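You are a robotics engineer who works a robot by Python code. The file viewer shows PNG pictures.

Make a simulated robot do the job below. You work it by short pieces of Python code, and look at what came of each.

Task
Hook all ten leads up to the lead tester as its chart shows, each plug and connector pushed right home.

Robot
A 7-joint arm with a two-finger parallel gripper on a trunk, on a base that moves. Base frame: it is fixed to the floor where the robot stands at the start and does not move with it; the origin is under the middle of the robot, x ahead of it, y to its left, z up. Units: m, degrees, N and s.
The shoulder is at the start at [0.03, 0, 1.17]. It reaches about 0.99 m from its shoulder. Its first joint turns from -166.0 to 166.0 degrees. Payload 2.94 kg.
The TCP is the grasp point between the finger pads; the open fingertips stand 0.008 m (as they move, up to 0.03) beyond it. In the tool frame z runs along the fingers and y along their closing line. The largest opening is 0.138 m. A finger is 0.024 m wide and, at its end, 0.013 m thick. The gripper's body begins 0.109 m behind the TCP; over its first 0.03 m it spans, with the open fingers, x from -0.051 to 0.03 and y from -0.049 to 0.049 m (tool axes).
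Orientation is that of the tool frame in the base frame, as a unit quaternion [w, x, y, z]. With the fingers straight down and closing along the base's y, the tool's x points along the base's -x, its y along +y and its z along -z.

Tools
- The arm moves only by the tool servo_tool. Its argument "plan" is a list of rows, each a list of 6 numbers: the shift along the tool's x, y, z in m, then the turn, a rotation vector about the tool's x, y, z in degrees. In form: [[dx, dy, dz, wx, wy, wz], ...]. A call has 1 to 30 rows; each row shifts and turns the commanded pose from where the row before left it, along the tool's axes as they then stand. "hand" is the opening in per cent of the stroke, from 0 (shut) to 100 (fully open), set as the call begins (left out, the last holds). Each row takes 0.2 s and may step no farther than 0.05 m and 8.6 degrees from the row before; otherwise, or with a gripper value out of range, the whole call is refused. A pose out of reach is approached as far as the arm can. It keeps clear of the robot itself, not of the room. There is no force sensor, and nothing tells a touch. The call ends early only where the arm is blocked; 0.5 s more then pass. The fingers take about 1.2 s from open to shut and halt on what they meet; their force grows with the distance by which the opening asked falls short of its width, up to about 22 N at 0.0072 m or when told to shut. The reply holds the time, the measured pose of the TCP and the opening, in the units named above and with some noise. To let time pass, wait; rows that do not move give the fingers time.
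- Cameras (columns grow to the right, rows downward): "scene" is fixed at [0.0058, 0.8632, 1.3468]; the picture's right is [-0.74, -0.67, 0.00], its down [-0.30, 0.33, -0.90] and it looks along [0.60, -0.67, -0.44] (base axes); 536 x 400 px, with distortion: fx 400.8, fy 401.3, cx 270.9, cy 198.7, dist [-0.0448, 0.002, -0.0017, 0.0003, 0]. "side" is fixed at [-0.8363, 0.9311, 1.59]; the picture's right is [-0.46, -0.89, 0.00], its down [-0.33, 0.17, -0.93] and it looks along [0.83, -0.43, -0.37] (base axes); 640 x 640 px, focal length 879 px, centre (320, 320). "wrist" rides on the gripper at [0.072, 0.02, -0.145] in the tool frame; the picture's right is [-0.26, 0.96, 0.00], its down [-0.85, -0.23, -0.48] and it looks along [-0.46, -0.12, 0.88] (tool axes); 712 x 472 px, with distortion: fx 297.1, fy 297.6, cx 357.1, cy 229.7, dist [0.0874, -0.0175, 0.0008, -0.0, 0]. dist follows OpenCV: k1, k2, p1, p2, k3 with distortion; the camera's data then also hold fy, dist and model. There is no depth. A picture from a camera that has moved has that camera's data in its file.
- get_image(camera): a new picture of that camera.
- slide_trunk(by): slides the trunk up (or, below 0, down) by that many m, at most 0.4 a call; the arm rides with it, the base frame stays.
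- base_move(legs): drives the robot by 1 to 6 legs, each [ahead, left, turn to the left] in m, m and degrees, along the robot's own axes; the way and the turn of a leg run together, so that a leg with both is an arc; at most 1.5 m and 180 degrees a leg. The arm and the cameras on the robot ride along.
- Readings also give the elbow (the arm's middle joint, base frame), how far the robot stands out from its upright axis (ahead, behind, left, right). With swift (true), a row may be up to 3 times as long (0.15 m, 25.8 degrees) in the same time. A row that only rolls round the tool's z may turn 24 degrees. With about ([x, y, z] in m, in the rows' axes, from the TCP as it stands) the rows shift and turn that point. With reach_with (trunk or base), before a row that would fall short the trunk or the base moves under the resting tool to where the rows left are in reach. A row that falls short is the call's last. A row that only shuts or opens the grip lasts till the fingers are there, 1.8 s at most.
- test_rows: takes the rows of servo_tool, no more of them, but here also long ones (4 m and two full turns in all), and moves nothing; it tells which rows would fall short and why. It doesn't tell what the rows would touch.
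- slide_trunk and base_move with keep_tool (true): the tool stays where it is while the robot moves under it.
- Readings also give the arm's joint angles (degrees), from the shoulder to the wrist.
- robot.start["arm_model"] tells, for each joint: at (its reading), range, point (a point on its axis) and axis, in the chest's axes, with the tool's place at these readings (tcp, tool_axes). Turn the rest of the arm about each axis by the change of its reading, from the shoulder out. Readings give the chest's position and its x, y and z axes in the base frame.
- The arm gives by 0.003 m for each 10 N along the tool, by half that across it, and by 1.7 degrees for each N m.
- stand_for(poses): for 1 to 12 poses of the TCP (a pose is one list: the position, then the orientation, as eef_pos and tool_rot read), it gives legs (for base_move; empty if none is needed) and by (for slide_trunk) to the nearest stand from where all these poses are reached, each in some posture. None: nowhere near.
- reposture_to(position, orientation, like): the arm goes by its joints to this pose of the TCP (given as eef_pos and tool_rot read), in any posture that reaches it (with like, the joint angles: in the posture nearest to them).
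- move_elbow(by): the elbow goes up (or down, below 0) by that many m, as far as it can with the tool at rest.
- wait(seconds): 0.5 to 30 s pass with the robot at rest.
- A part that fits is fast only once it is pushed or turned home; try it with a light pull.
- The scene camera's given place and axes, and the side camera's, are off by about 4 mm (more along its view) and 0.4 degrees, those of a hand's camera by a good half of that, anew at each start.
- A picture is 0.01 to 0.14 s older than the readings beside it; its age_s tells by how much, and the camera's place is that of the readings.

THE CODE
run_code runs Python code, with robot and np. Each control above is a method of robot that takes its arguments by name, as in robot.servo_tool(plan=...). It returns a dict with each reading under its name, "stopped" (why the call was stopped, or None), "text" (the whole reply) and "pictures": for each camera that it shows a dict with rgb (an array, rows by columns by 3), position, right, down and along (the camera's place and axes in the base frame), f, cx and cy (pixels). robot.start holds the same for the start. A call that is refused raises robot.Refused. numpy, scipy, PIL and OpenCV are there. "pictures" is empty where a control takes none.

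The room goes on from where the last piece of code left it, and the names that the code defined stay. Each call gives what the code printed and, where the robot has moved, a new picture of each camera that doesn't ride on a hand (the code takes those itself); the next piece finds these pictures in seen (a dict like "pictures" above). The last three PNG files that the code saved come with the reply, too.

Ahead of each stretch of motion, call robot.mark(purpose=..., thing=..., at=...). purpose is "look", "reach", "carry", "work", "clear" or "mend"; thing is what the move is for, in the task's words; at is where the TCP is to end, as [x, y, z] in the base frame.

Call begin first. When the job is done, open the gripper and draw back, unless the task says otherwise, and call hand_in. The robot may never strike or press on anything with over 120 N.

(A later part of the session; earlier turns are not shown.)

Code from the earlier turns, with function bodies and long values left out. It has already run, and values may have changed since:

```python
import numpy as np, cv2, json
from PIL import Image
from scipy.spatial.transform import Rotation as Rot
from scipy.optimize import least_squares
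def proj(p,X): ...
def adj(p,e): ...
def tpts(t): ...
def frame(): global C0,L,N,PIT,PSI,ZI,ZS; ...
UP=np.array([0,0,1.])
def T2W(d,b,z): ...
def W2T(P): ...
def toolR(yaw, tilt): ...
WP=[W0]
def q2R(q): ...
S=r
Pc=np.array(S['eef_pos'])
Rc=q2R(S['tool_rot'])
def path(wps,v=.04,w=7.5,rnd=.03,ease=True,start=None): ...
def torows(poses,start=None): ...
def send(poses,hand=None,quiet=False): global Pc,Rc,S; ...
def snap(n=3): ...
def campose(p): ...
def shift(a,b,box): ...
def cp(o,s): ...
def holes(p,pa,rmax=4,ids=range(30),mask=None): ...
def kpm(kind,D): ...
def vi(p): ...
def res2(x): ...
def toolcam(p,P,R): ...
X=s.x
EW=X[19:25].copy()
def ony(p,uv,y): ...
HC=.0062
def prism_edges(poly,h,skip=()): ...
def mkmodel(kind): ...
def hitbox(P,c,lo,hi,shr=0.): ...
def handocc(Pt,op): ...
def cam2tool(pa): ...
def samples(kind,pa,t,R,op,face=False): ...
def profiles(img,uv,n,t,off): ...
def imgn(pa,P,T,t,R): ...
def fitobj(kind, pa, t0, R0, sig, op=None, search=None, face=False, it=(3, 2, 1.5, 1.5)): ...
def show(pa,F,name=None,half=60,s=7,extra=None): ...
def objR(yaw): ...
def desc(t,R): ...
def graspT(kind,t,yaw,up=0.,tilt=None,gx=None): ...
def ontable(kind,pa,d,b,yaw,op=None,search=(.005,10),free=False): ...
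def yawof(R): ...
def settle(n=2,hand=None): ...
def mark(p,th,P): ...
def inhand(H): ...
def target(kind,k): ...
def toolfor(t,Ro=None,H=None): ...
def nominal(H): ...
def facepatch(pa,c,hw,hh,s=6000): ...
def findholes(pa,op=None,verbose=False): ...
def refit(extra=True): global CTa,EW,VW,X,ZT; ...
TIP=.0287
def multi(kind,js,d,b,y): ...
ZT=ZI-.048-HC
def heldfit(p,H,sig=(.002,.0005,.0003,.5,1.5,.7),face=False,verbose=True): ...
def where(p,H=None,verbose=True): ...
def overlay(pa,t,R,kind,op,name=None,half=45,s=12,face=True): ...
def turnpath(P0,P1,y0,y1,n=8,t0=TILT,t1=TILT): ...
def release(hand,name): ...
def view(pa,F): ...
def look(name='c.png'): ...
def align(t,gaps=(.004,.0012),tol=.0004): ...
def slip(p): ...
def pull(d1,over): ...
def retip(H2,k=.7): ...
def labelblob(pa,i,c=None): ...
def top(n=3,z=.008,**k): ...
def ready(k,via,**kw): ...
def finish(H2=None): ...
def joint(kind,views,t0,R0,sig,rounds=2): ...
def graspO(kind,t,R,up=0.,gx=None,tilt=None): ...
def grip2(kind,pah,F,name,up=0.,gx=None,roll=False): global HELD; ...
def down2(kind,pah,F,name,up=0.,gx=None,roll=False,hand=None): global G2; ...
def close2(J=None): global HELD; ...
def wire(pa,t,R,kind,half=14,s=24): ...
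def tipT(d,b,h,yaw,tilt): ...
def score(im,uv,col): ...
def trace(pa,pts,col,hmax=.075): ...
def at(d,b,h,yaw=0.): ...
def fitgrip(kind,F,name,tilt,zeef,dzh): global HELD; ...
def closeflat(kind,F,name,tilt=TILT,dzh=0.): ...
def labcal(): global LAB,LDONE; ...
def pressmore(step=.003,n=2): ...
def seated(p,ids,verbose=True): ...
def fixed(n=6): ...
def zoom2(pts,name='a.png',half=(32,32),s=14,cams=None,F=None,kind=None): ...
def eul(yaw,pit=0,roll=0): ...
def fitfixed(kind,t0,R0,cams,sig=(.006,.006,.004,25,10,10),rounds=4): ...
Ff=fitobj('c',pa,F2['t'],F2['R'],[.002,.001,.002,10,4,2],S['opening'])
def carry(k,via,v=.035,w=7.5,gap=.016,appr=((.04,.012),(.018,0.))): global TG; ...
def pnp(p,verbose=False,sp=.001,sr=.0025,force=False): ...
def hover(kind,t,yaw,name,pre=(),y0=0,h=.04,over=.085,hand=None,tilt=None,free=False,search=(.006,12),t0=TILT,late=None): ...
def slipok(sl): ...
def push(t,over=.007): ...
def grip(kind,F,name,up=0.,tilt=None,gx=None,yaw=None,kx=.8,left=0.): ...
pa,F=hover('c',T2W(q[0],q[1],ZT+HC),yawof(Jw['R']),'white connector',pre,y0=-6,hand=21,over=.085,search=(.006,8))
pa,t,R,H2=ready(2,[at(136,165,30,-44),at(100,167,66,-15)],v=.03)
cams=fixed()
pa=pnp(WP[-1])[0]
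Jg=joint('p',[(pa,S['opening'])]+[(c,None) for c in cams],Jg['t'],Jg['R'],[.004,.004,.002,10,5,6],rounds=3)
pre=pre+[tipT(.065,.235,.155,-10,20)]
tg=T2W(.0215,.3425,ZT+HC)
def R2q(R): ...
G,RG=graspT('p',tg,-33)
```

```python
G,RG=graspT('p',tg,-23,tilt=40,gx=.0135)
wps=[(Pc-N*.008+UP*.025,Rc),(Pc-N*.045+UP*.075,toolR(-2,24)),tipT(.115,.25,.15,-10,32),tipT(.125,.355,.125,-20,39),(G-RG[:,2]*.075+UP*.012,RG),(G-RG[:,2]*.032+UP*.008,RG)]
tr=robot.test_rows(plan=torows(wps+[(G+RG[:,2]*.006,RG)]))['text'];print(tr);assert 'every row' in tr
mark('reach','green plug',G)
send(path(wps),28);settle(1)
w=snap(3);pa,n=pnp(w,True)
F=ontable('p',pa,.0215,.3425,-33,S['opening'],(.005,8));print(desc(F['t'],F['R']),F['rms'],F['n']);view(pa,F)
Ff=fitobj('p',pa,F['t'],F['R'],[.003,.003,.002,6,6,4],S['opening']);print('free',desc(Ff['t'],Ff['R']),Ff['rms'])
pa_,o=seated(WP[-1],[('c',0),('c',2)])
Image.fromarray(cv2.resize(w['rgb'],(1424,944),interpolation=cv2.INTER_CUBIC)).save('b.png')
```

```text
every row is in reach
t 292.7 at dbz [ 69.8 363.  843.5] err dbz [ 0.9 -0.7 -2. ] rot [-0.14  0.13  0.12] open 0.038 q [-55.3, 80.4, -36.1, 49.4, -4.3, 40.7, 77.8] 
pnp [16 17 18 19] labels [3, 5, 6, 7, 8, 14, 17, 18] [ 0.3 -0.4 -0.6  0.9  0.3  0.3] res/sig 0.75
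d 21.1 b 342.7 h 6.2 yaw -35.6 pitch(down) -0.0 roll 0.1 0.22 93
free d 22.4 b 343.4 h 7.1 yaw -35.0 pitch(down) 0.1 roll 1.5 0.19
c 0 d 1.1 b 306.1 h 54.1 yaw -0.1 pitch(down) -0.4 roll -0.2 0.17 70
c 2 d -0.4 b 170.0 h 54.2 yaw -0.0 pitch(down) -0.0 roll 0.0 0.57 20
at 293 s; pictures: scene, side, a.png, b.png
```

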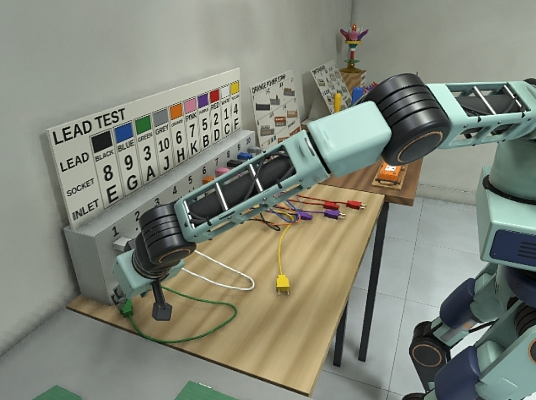

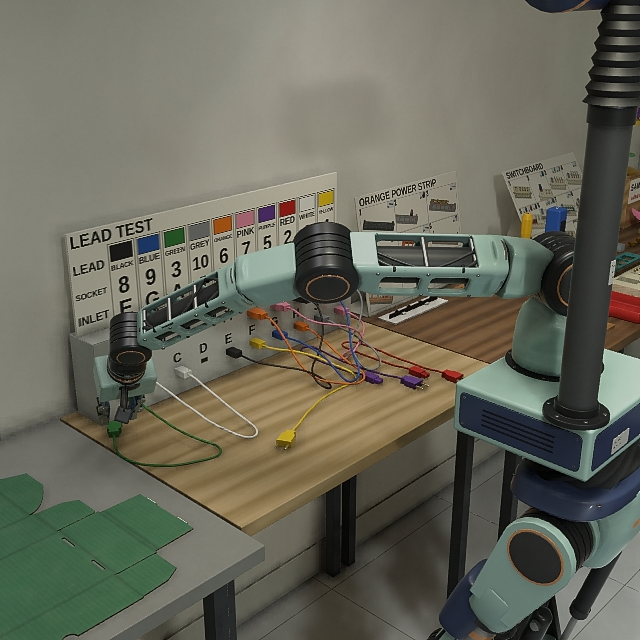

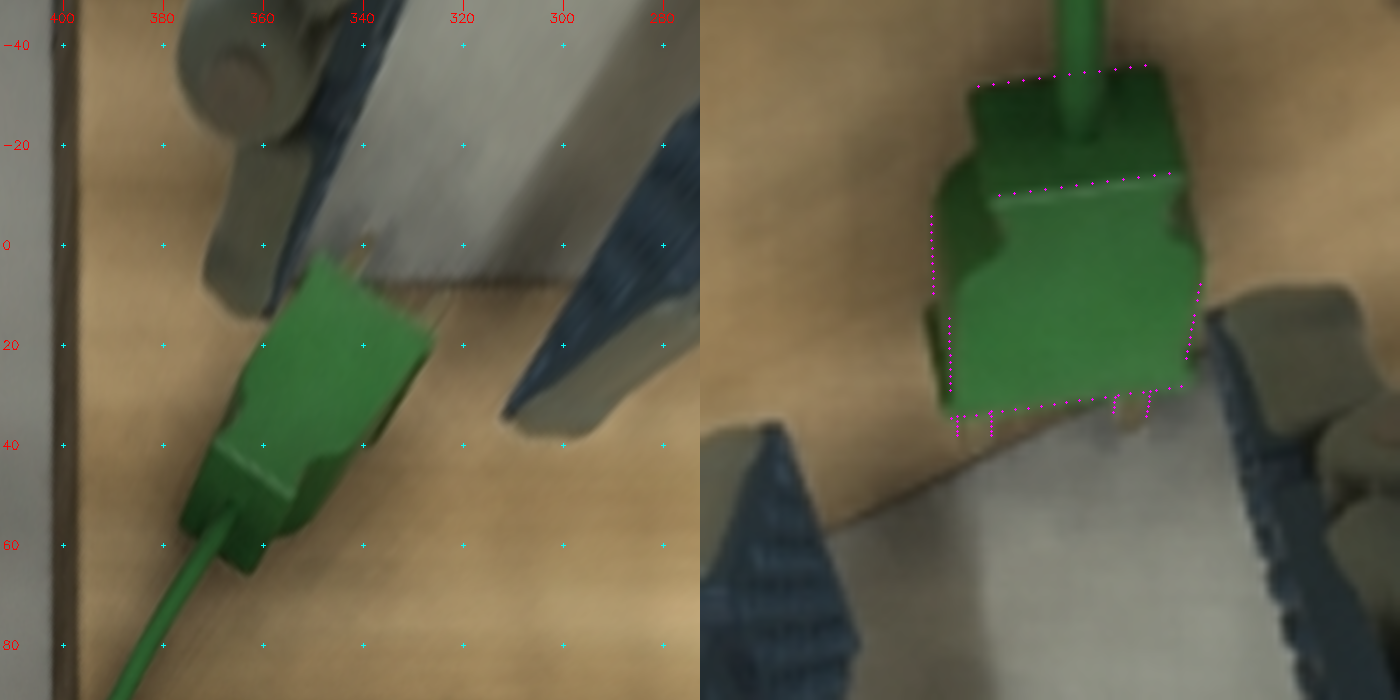

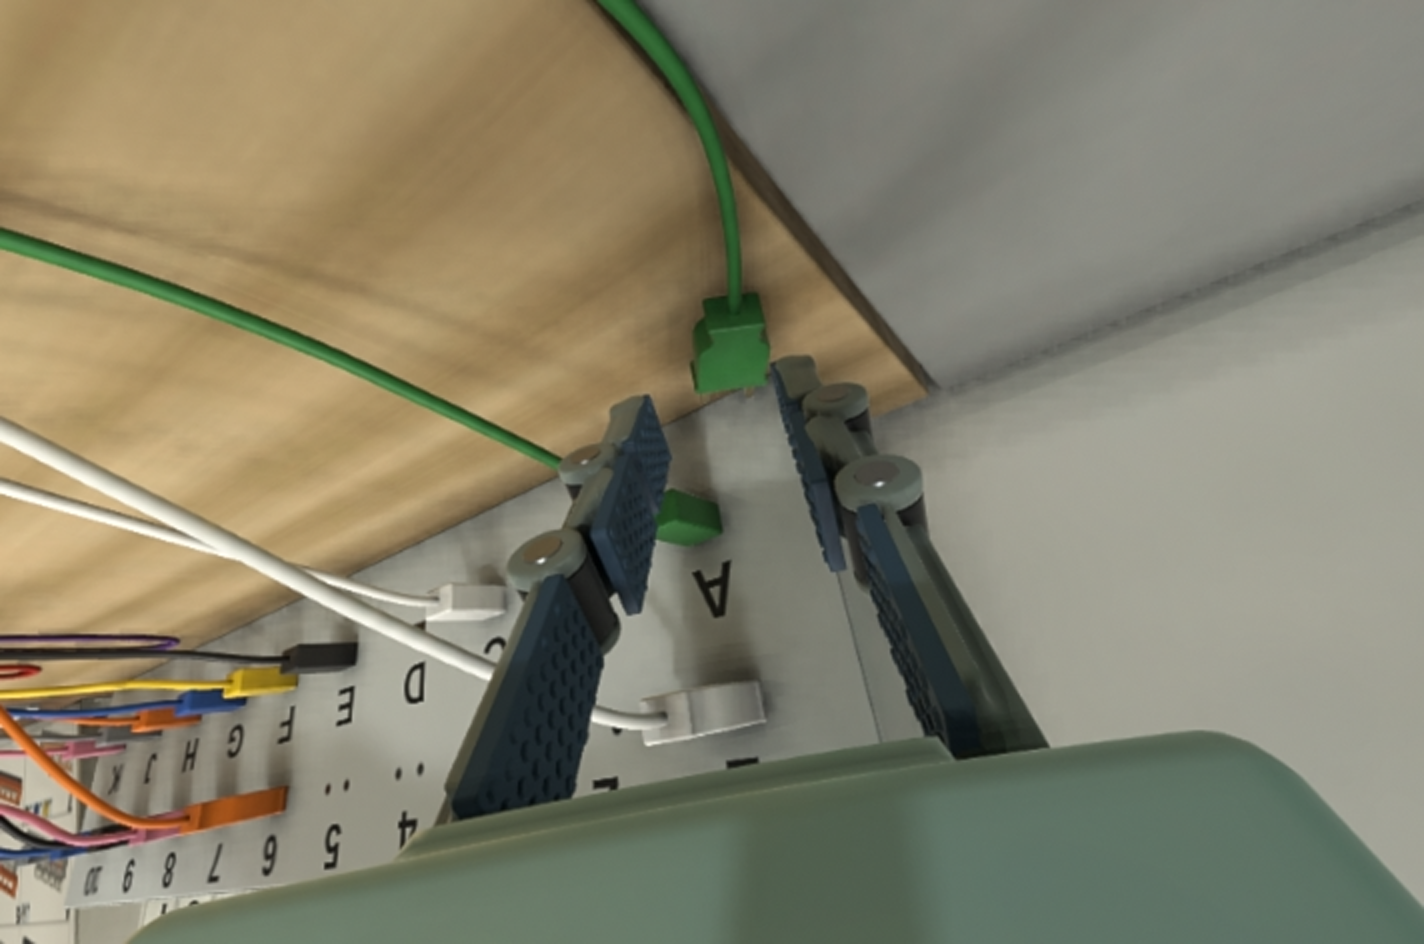

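```python
e=cam2tool(pa)[0]-Pc;print((W2T(Pc+e)-W2T(Pc))*1000)
c=F['t']-F['R'][:,0]*.0135
for yh in(-29,-27,-25,-23):
    G,RG=graspT('p',c+objR(yh)[:,0]*.0135,yh,tilt=40,gx=.0135);G=G-e*[.8,.8,.9]
    wps=[(G-RG[:,2]*.012+UP*.003,RG),(G,RG)]
    tr=robot.test_rows(plan=torows(wps+[(G+RG[:,2]*.008,RG)]))['text']
    if 'every row' in tr:break
print(yh,tr);assert 'every row' in tr
mark('reach','green plug',G)
send(path(wps,v=.015,rnd=.004));settle(1)
w=snap(2);pa,n=pnp(w,True)
F1=ontable('p',pa,W2T(F['t'])[0],W2T(F['t'])[1],yawof(F['R']),S['opening'],(.003,4));print(desc(F1['t'],F1['R']),F1['rms'])
pt,Rt=cam2tool(pa);print(inhand(dict(t=Rt.T@(F1['t']-pt),R=Rt.T@F1['R'],tilt=40)));show(pa,F1,'a.png',half=60,s=7);None
```

```text
[ 1.7105 -2.1496 -1.6094]
-27 every row is in reach
t 294.0 at dbz [ 47.1 360.6 812.4] err dbz [ 3.7 -0.7 -0.9] rot [-0.18  0.06  0.2 ] open 0.038 q [-48.2, 91.8, -36.4, 26.7, -3.5, 52.5, 80.9] 
pnp [ 3 18 19] labels [7] [ 2.  -7.1 -5.6  9.1 -5.5 -1.9] res/sig 0.72
d 22.6 b 343.6 h 6.2 yaw -35.4 pitch(down) 0.1 roll -0.0 0.2
in hand: fwd 19.75 left -7.57 up -0.37 yaw -8.8 pitch(down) 0.7 roll 0.0
at 294 s; pictures: scene, side, a.png
```

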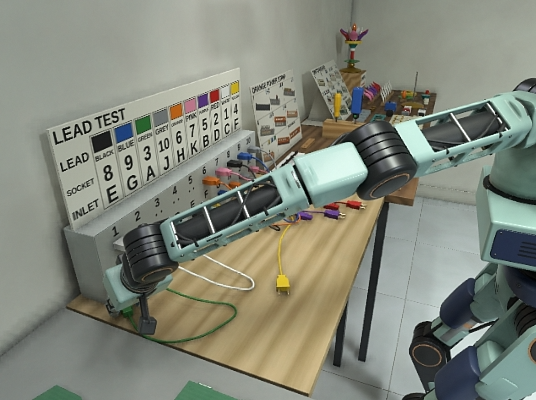

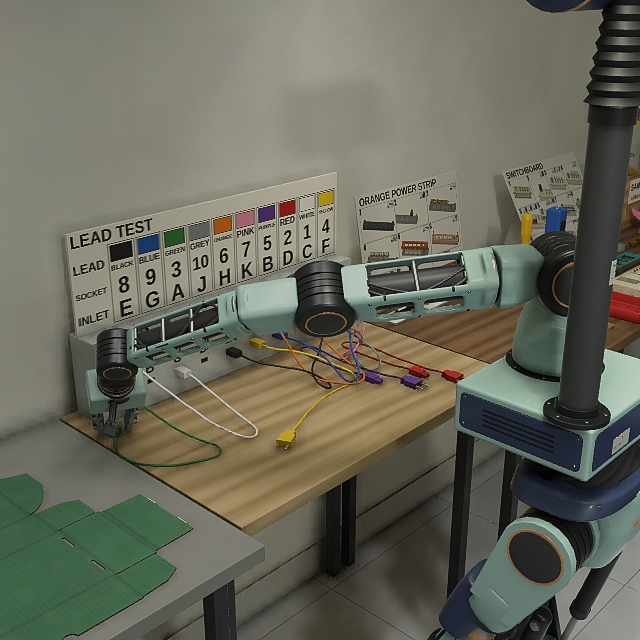

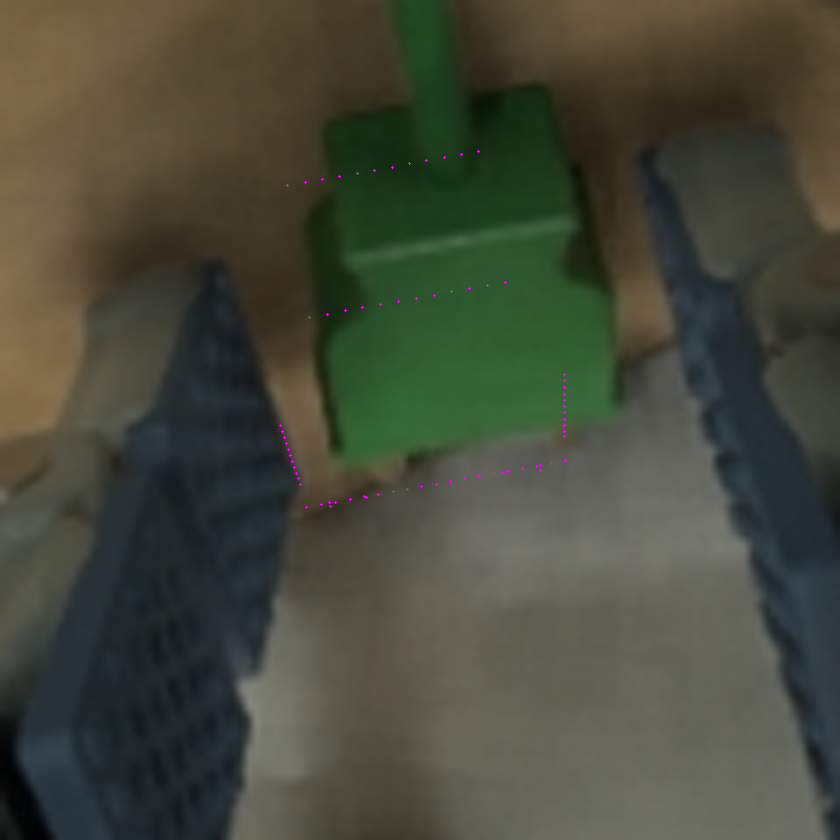

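```python
def pnp(p,verbose=False,sp=.001,sr=.0025,force=False):
    pa=adj(p,EW);I,UV=findholes(pa);Q=tpts(X);Fs=[(Q[i],u,.06,'h%d'%i) for i,u in zip(I,UV)]
    if len(I)<7 or force:
        for i,(Qi,m,dmin,cnt) in LAB.items():
            if dmin>.35 or cnt<2: continue
            r=labelblob(pa,i)
            if r is None or np.abs(r[1]-m).max()>.13 or np.linalg.norm(r[0]-Qi)>.004: continue
            Fs.append((Qi,proj(pa,r[0])[0],.16,'L%d'%i))
    sg=np.array([sp]*3+[sr]*3)
    def solve(Fs):
        if not Fs:return np.zeros(6),0.,np.zeros(0)
        P=np.array([f[0] for f in Fs]);U=np.array([f[1] for f in Fs]);W=np.array([[f[2]] for f in Fs])
        s=least_squares(lambda v:np.r_[((proj(adj(pa,v),P)-U)/W).ravel(),v/sg],np.zeros(6),x_scale=sg,loss='soft_l1',f_scale=2)
        return s.x,2*s.cost,np.linalg.norm(s.fun[:-6].reshape(-1,2),axis=1)
    x,c,r=solve(Fs);dr=[]
    while Fs and (r.max()>3 or np.linalg.norm(x/sg)>4.2):
        alt=[solve(Fs[:k]+Fs[k+1:]) for k in range(len(Fs))];k=int(np.argmin([a[1] for a in alt]))
        if c-alt[k][1]<9:break
        dr.append(Fs.pop(k)[3]);x,c,r=alt[k]
    if verbose:print('pnp',' '.join(f[3] for f in Fs),'| dropped',dr,(x*1000).round(1),'res/sig',np.sqrt((r**2).mean()/2).round(2) if len(r) else '-')
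    return adj(pa,x),sum(f[3][0]=='h' for f in Fs)+sum(f[3][0]=='L' for f in Fs)*2//3
pa,n=pnp(w,True)
F1=ontable('p',pa,W2T(F['t'])[0],W2T(F['t'])[1],yawof(F['R']),S['opening'],(.004,4));print(desc(F1['t'],F1['R']),F1['rms'])
pt,Rt=cam2tool(pa);print(inhand(dict(t=Rt.T@(F1['t']-pt),R=Rt.T@F1['R'],tilt=40)));show(pa,F1,'a.png',half=60,s=7);None
```

```text
pnp h18 h19 L3 L4 L7 | dropped ['h3'] [-0.3 -0.2 -0.1 -0.2 -0.  -0.3] res/sig 0.28
d 20.7 b 343.3 h 6.3 yaw -35.7 pitch(down) -0.2 roll -0.0 0.12
in hand: fwd 15.56 left -1.85 up -2.08 yaw -8.9 pitch(down) -0.1 roll 0.2
at 294 s; pictures: a.png
```

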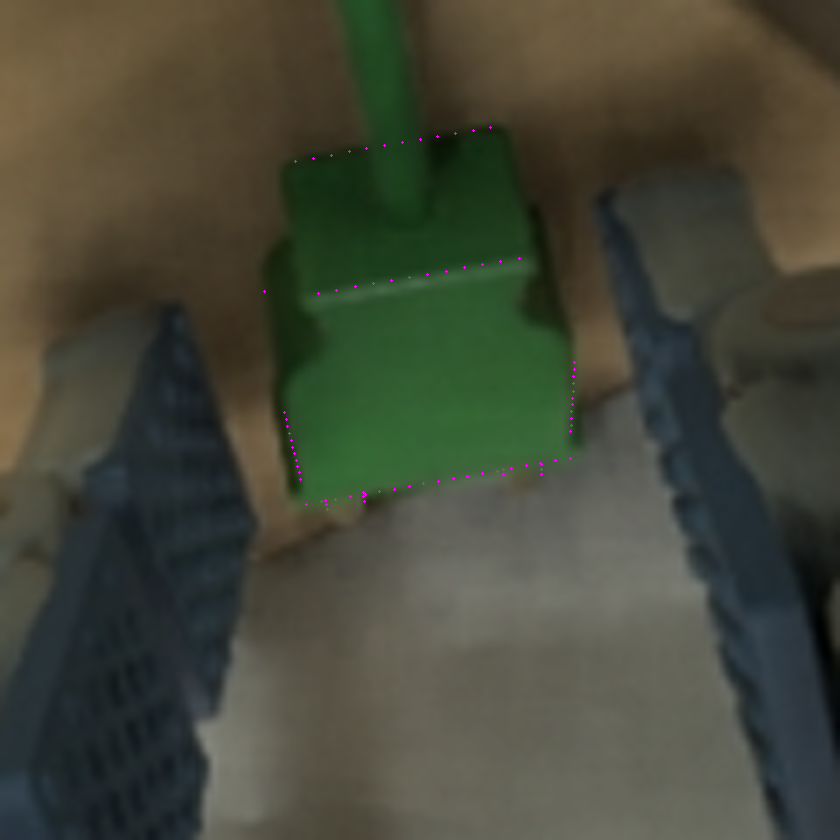

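```python
c=F1['t']-F1['R'][:,0]*.0155
pa,F2=closeflat('p',dict(t=c+objR(-27)[:,0]*.0143),'green plug',40)
pa_,Fh,H2=heldfit(WP[-1],HELD,(.002,.0007,.0004,1,2,3.))
```

```text
t 295.3 at dbz [ 47.1 360.6 812.4] err dbz [ 2.7  1.5 -0.5] rot [-0.07 -0.46  0.13] open 0.0305 q [-48.4, 91.7, -36.6, 27.2, -3.6, 52.0, 81.3] 
pnp h18 h19 L3 | dropped ['h3'] [-0.5  0.2 -0.4  0.3  1.  -1.7] res/sig 0.38
z cam/eef/cmd [-2.  -0.8  0. ] free-height fit [-2.82 -0.73  1.39  0.19  0.13 -0.24]
gripped d 18.2 b 344.8 h 6.4 yaw -29.6 pitch(down) -0.1 roll 0.2 0.51 74 in hand: fwd 15.97 left -0.63 up -2.32 yaw -2.7 pitch(down) 0.1 roll 0.2
pnp h18 h19 L3 | dropped ['h3'] [-0.5  0.2 -0.4  0.3  1.  -1.7] res/sig 0.38
d 19.6 b 344.7 h 6.2 yaw -29.4 pitch(down) -0.3 roll 1.3 0.33 73 | in hand: fwd 15.65 left -1.25 up -2.11 yaw -2.5 pitch(down) -0.1 roll 1.3
at 295 s; pictures: scene, side, b.png
```

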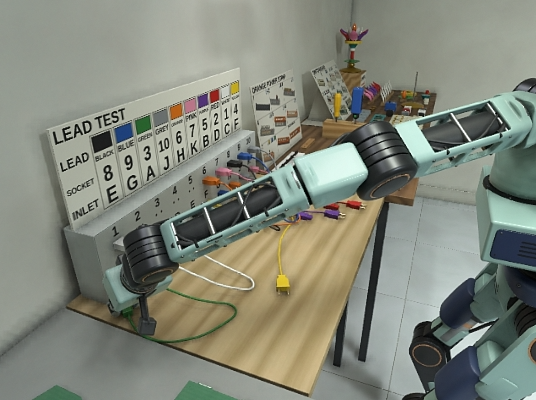

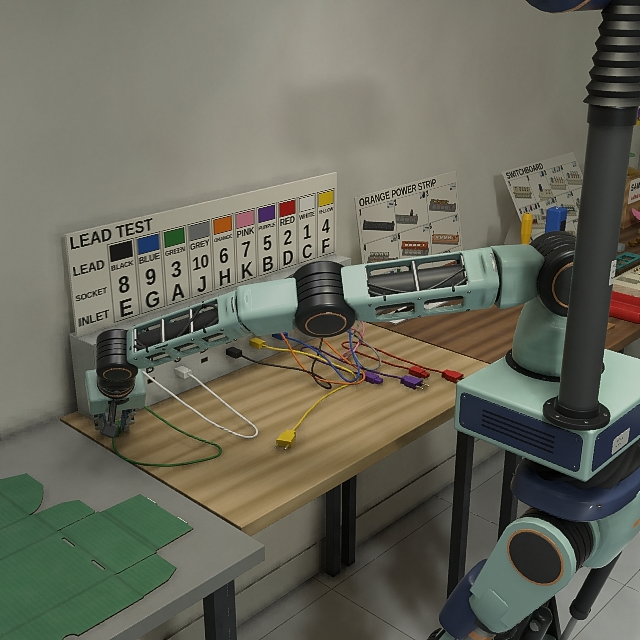

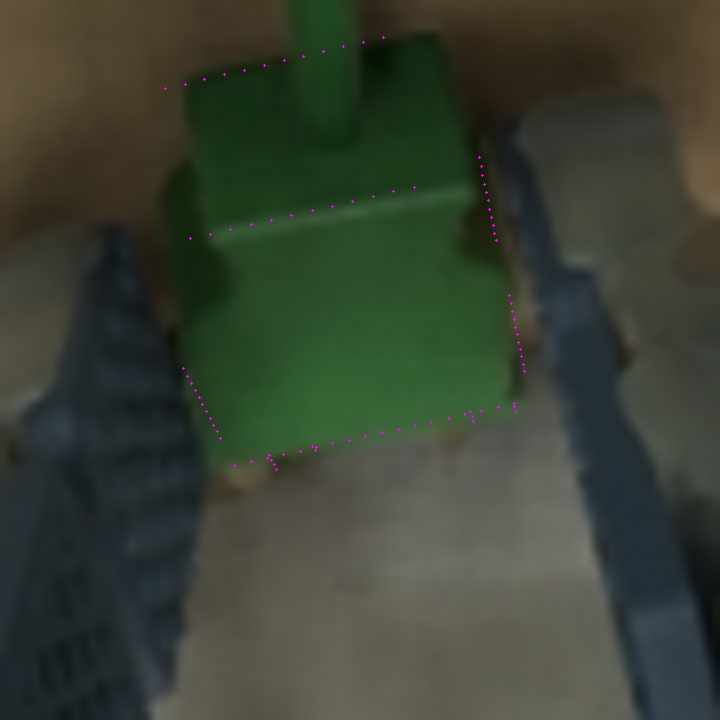

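```python
mark('carry','green plug',toolfor(target('p',2))[0])
send(path([(Pc-N*.010+L*.002+UP*.001,Rc)],v=.005));settle(2);print(S['opening'])
w=snap(3);pa,n=pnp(w,True);pt,Rt=cam2tool(pa)
best=None
for yw in(0,-4,-8):
    Ro=Rt@HELD['R']@Rot.from_euler('z',yw,degrees=True).as_matrix();t0=pt+Rt@HELD['t']+Rt[:,1]*(.0011+yw*.00027)
    f=fitobj('p',pa,t0,Ro,[.002,.001,.0004,1,2,3],S['opening']);sc=(f['w']*np.exp(-f['rr']**2/.5)).sum()
    print(yw,round(sc,1),desc(f['t'],f['R']),inhand(dict(t=Rt.T@(f['t']-pt),R=Rt.T@f['R'],tilt=40)))
    if best is None or sc>best[0]:best=(sc,f)
show(pa,best[1],'b.png',half=45,s=8);None
```

```text
t 296.5 at dbz [ 57.1 362.6 813.4] err dbz [ 2.5 -0.3 -2.1] rot [-0.15 -0.09  0.09] open 0.0279 q [-50.9, 89.1, -36.7, 33.8, -3.6, 49.1, 81.9] 
0.0279
pnp h18 h19 L3 L8 | dropped [] [-0.5 -0.5 -0.3 -1.  -1.3 -0.3] res/sig 0.39
0 41.4 d 27.5 b 344.4 h 6.5 yaw -28.8 pitch(down) -0.9 roll -1.4 in hand: fwd 18.42 left -0.62 up -2.04 yaw -2.0 pitch(down) -0.8 roll -1.2
-4 41.5 d 27.4 b 344.3 h 6.5 yaw -29.0 pitch(down) -0.9 roll -1.4 in hand: fwd 18.48 left -0.67 up -2.06 yaw -2.1 pitch(down) -0.8 roll -1.3
-8 41.4 d 27.5 b 344.3 h 6.5 yaw -29.1 pitch(down) -0.9 roll -1.5 in hand: fwd 18.45 left -0.71 up -2.06 yaw -2.3 pitch(down) -0.8 roll -1.3
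at 297 s; pictures: scene, side, b.png
```

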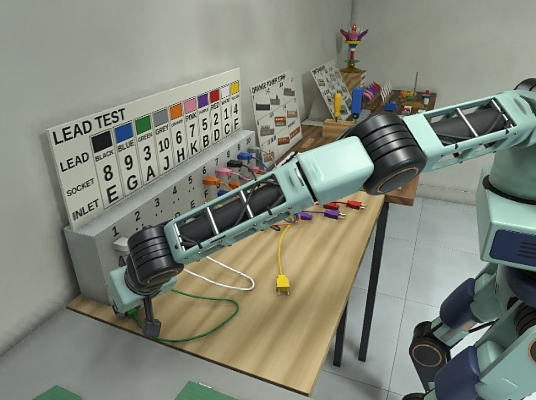

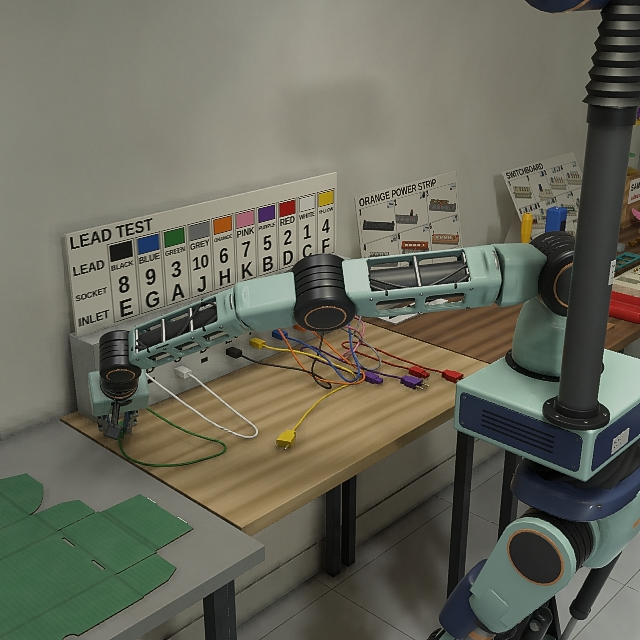

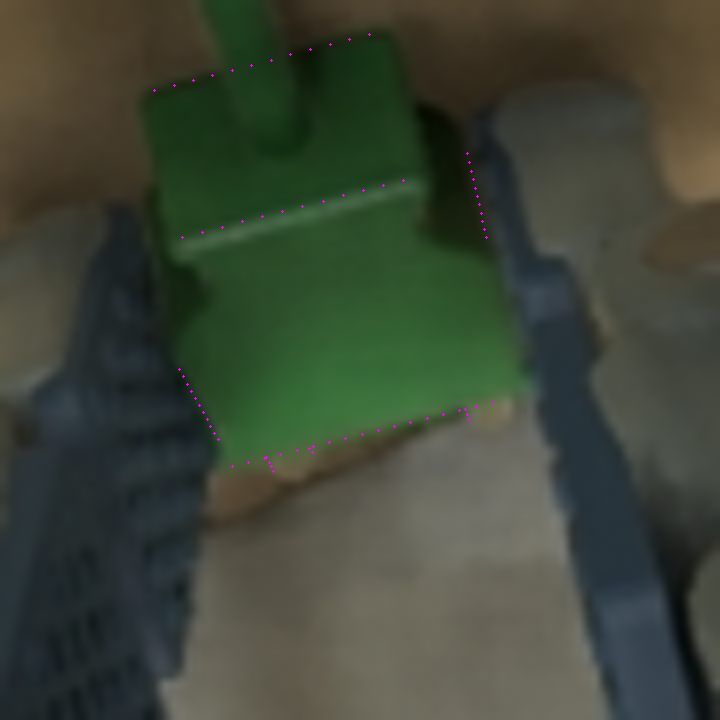

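```python
w=snap(6);pa,n=pnp(w,True);pt,Rt=cam2tool(pa);Rn=nominal(HELD)['R'];M=objR(0).T@toolR(0,40)
res=[]
for fw in(14,15.5,17,18.5,20):
    t0=pt+Rt@(M.T@np.array([fw,.5,-2.05])/1000+[0,0,TIP])
    f=fitobj('p',pa,t0,Rt@Rn,[.002,.0003,.0003,.3,1,.4],S['opening']);sc=(f['w']*np.exp(-f['rr']**2/.5)).sum();res.append((sc,f))
    print(fw,round(sc,1),desc(f['t'],f['R']),inhand(dict(t=Rt.T@(f['t']-pt),R=Rt.T@f['R'],tilt=40)))
f=max(res,key=lambda r:r[0])[1]
g=(np.clip(w['rgb']/255.*1.8,0,1)**.8*255).astype(np.uint8)
a=show(dict(pa,rgb=g),f,None,half=45,s=10)
po=[p for p in WP if abs(p['open']-.0279)<.0004 and abs(W2T(p['Pc'])[1]+.0443)<.001][0]
Image.fromarray(np.hstack([a,show(dict(pa,rgb=po['rgb']),f,None,half=45,s=10)])).save('b.png')
```

```text
pnp h18 h19 L3 L7 L8 | dropped [] [-0.4 -0.5 -0.4 -1.2 -1.2 -0.5] res/sig 0.39
14 35.2 d 27.9 b 345.4 h 6.9 yaw -26.9 pitch(down) -0.7 roll -0.3 in hand: fwd 17.68 left 0.03 up -1.74 yaw -0.0 pitch(down) -0.6 roll -0.1
15.5 35.2 d 27.7 b 345.3 h 6.9 yaw -26.9 pitch(down) -0.7 roll -0.3 in hand: fwd 17.84 left 0.01 up -1.80 yaw -0.0 pitch(down) -0.7 roll -0.1
17 35.5 d 27.6 b 345.2 h 6.8 yaw -26.9 pitch(down) -0.8 roll -0.3 in hand: fwd 18.02 left -0.03 up -1.85 yaw -0.1 pitch(down) -0.7 roll -0.1
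18.5 35.4 d 27.4 b 345.1 h 6.8 yaw -26.9 pitch(down) -0.8 roll -0.3 in hand: fwd 18.19 left -0.05 up -1.91 yaw -0.1 pitch(down) -0.8 roll -0.1
20 35.4 d 27.3 b 345.0 h 6.7 yaw -26.9 pitch(down) -0.9 roll -0.3 in hand: fwd 18.35 left -0.07 up -1.96 yaw -0.1 pitch(down) -0.8 roll -0.1
at 297 s; pictures: b.png
```

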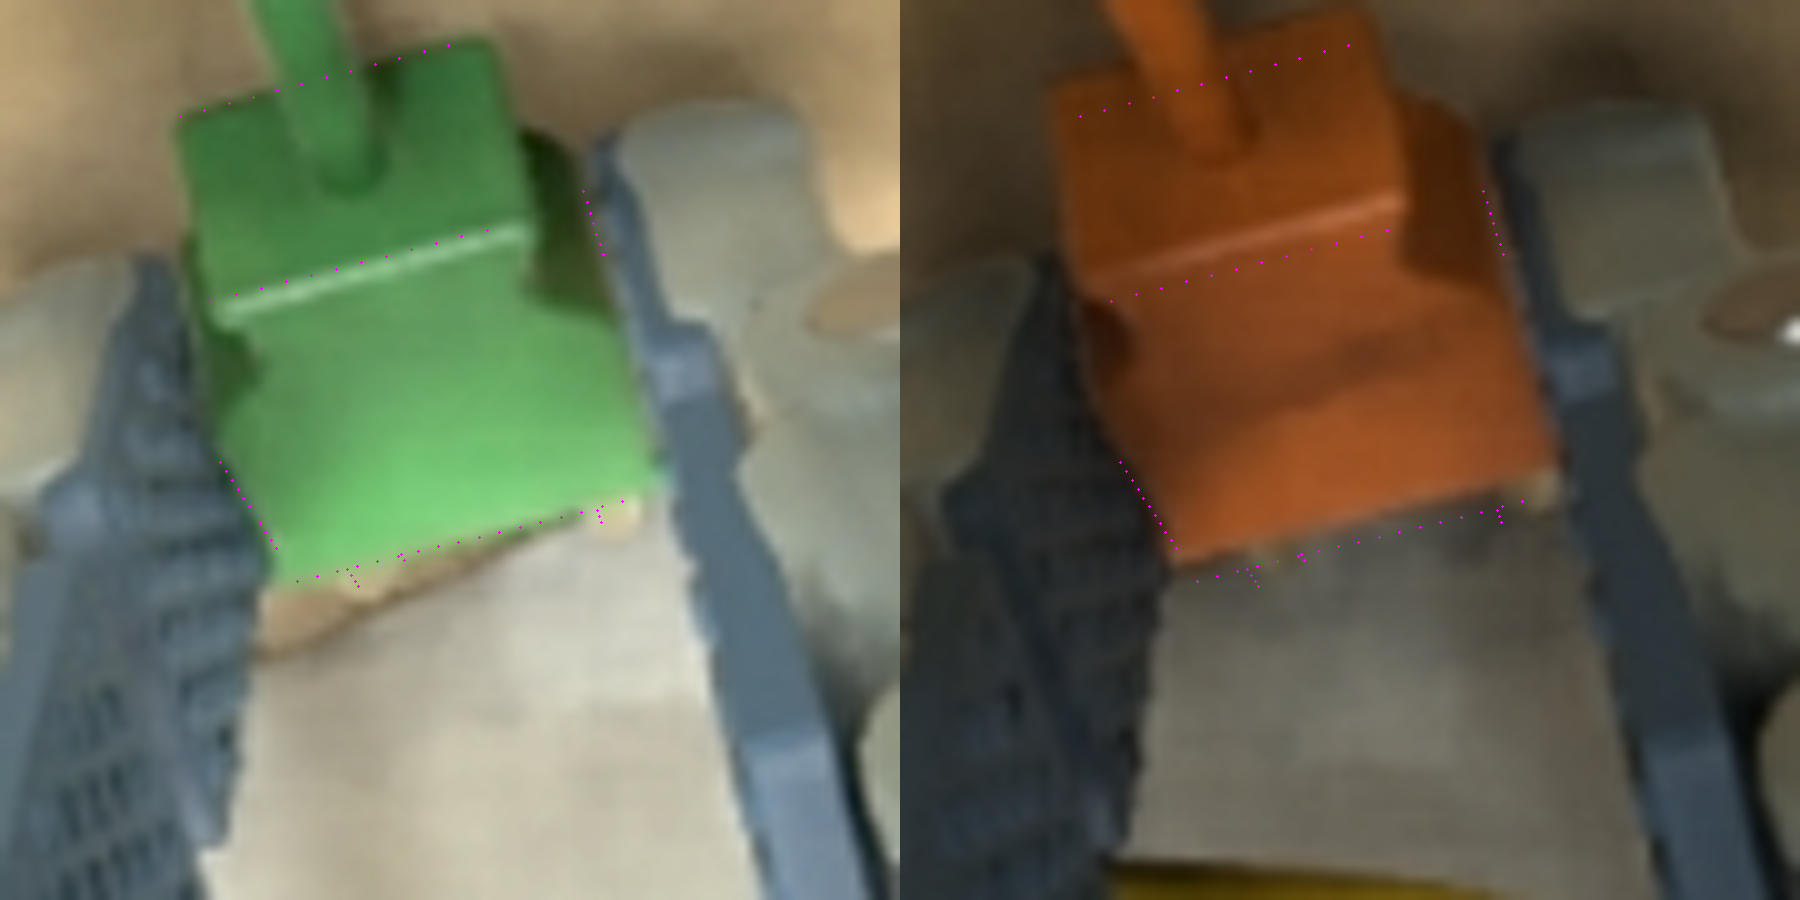

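```python
fh=objR(-27)[:,0];Pn=Pc+fh*.0058-UP*.0003
tr=robot.test_rows(plan=torows([(Pn,Rc)]))['text'];assert 'every row' in tr,tr
mark('mend','green plug',Pn)
tp=f['t'].copy()
send([(Pc,Rc)],hand=24,quiet=True)
send([((Pc+Pn)/2,Rc),(Pn,Rc)],quiet=True)
pa,F2=closeflat('p',dict(t=tp),'green plug',40)
pa_,Fh,H2=heldfit(WP[-1],HELD,(.002,.0007,.0003,1,2,2.))
g=(np.clip(WP[-1]['rgb']/255.*1.8,0,1)**.8*255).astype(np.uint8)
Image.fromarray(np.hstack([show(dict(pa,rgb=g),F2,None,half=45,s=10),show(dict(pa,rgb=po['rgb']),F2,None,half=45,s=10)])).save('b.png')
```

```text
t 298.9 at dbz [ 51.9 360.  813.1] err dbz [ 2.9  0.2 -1.8] rot [-0.15 -0.09  0.09] open 0.0282 q [-49.9, 89.9, -36.6, 31.6, -3.6, 50.1, 81.5] 
pnp h18 h19 L3 L4 L7 | dropped [] [-0.8 -0.8  0.1 -0.3 -1.3  0.7] res/sig 0.79
z cam/eef/cmd [-1.9 -2.   0. ] free-height fit [-0.21 -0.07  0.2  -0.13 -0.14 -0.38]
gripped d 25.2 b 344.1 h 6.3 yaw -27.7 pitch(down) -0.4 roll -0.1 0.23 70 in hand: fwd 14.91 left -0.17 up -2.67 yaw -0.9 pitch(down) -0.3 roll 0.0
pnp h18 h19 L3 L4 L7 | dropped [] [-0.8 -0.8  0.1 -0.3 -1.3  0.7] res/sig 0.79
d 25.1 b 343.9 h 6.3 yaw -28.2 pitch(down) -0.7 roll -0.6 0.19 68 | in hand: fwd 15.12 left -0.30 up -2.66 yaw -1.3 pitch(down) -0.6 roll -0.5
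at 299 s; pictures: scene, side, b.png
```

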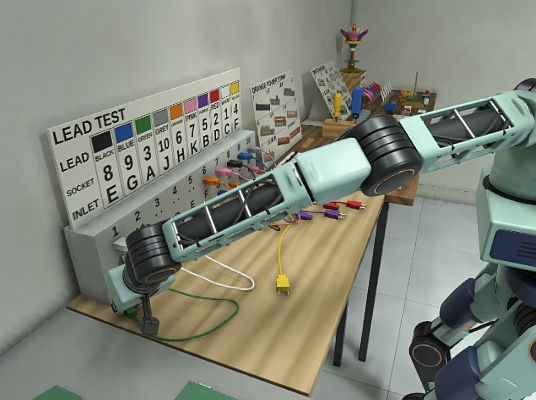

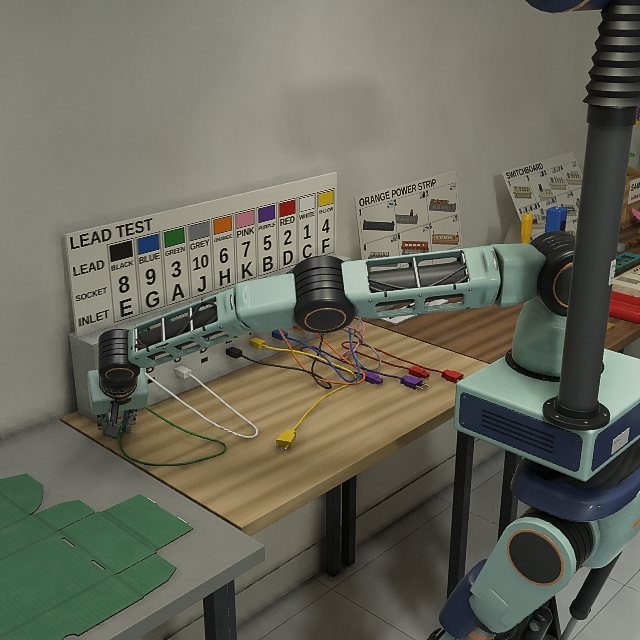

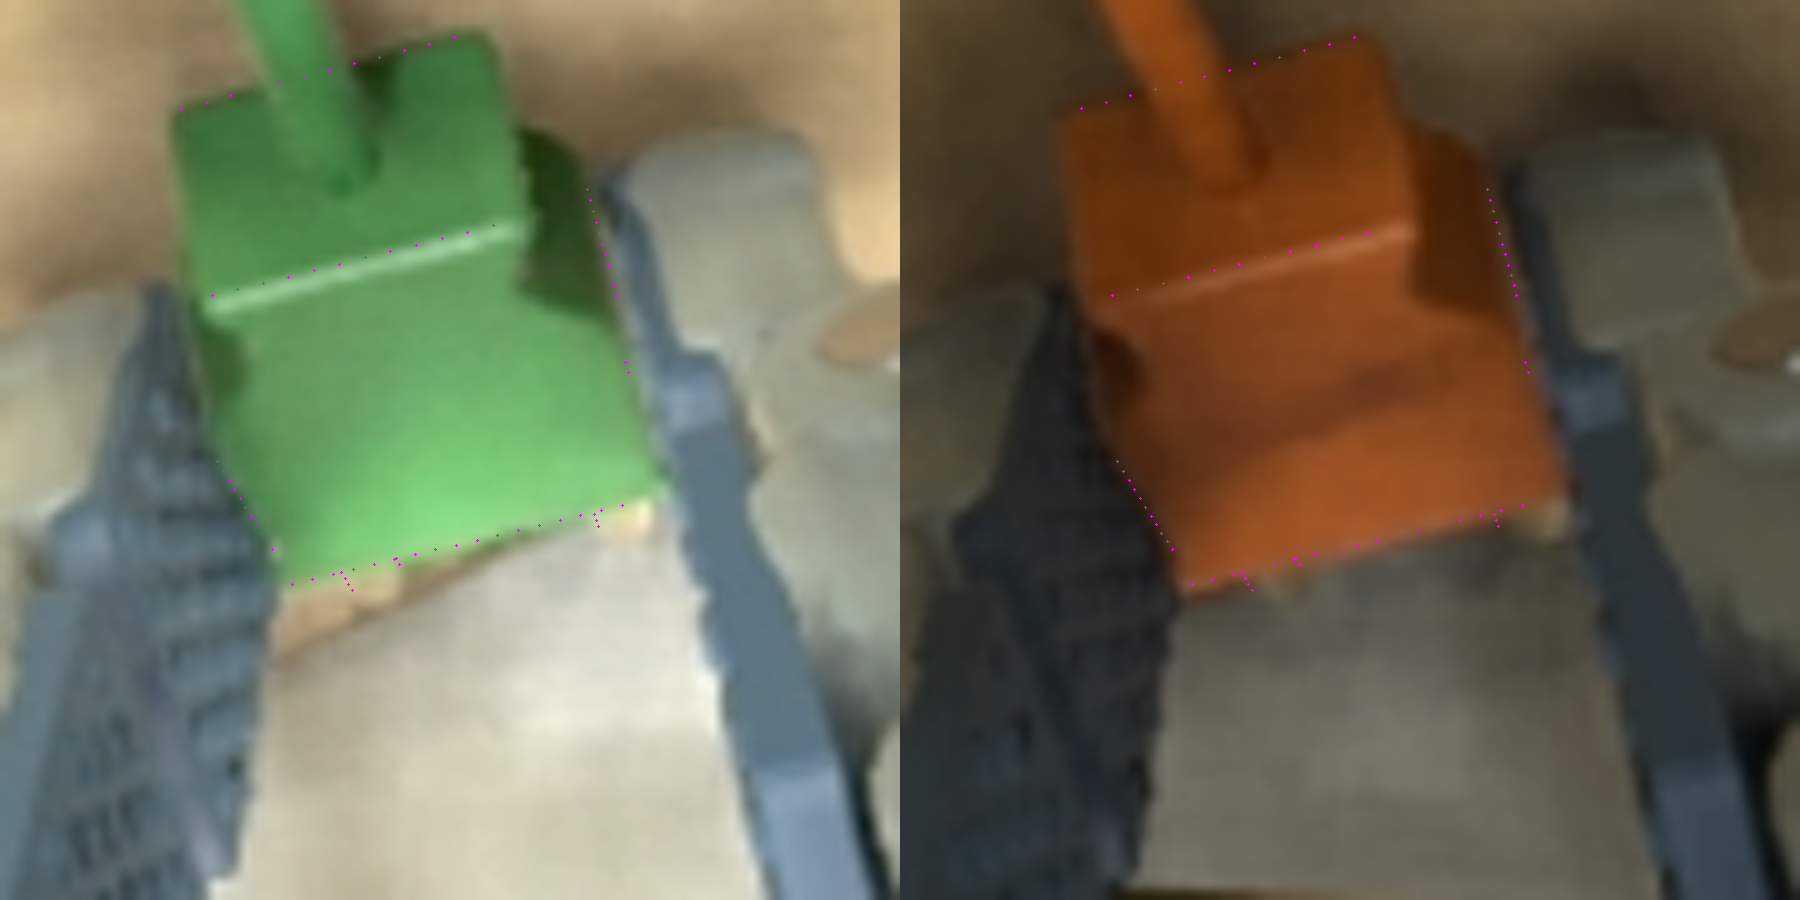

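```python
HELD['t']=HELD['t']+nominal(HELD)['R']@[-.0006,.0002,.0003]
pa,t,R,H2=ready(2,[at(46,351,26,-25),at(85,356,90,-17),at(98,325,152,-8),at(92,225,165,0)],v=.03,appr=((.038,.016),(.016,0.)))
cams=zoom2(T2W(.14,.24,ZT+.05),'a.png',half=(100,110),s=4)
```

```text
t 302.1 at dbz [ 61.8 170.  928.9] err dbz [ 1.8 -1.5 -3.5] rot [-0.29  0.14 -0.04] open 0.0282 q [-35.3, 48.9, -21.8, 95.9, -20.8, 0.6, 46.6] 
pnp h1 h3 h12 h13 h15 h17 h18 h19 | dropped [] [-0.2 -0.1  0.9  0.  -0.1  0.9] res/sig 0.31
  held at d 30.9 b 167.4 h 120.9 yaw -0.1 pitch(down) 0.2 roll -0.3 | tool-cmd [ 1.8 -2.4 -3.3]
  off target: out 30.9 left -2.6 up -3.4
pnp h1 h3 h12 h13 h15 h17 h18 h19 | dropped [] [-0.2 -0.1  0.9  0.  -0.1  0.9] res/sig 0.31
d 30.7 b 167.5 h 120.9 yaw -0.5 pitch(down) -0.2 roll -0.3 0.11 68 | in hand: fwd 14.49 left 0.09 up -2.37 yaw -0.4 pitch(down) -0.4 roll 0.0
at 302 s; pictures: scene, side, c.png, a.png
```

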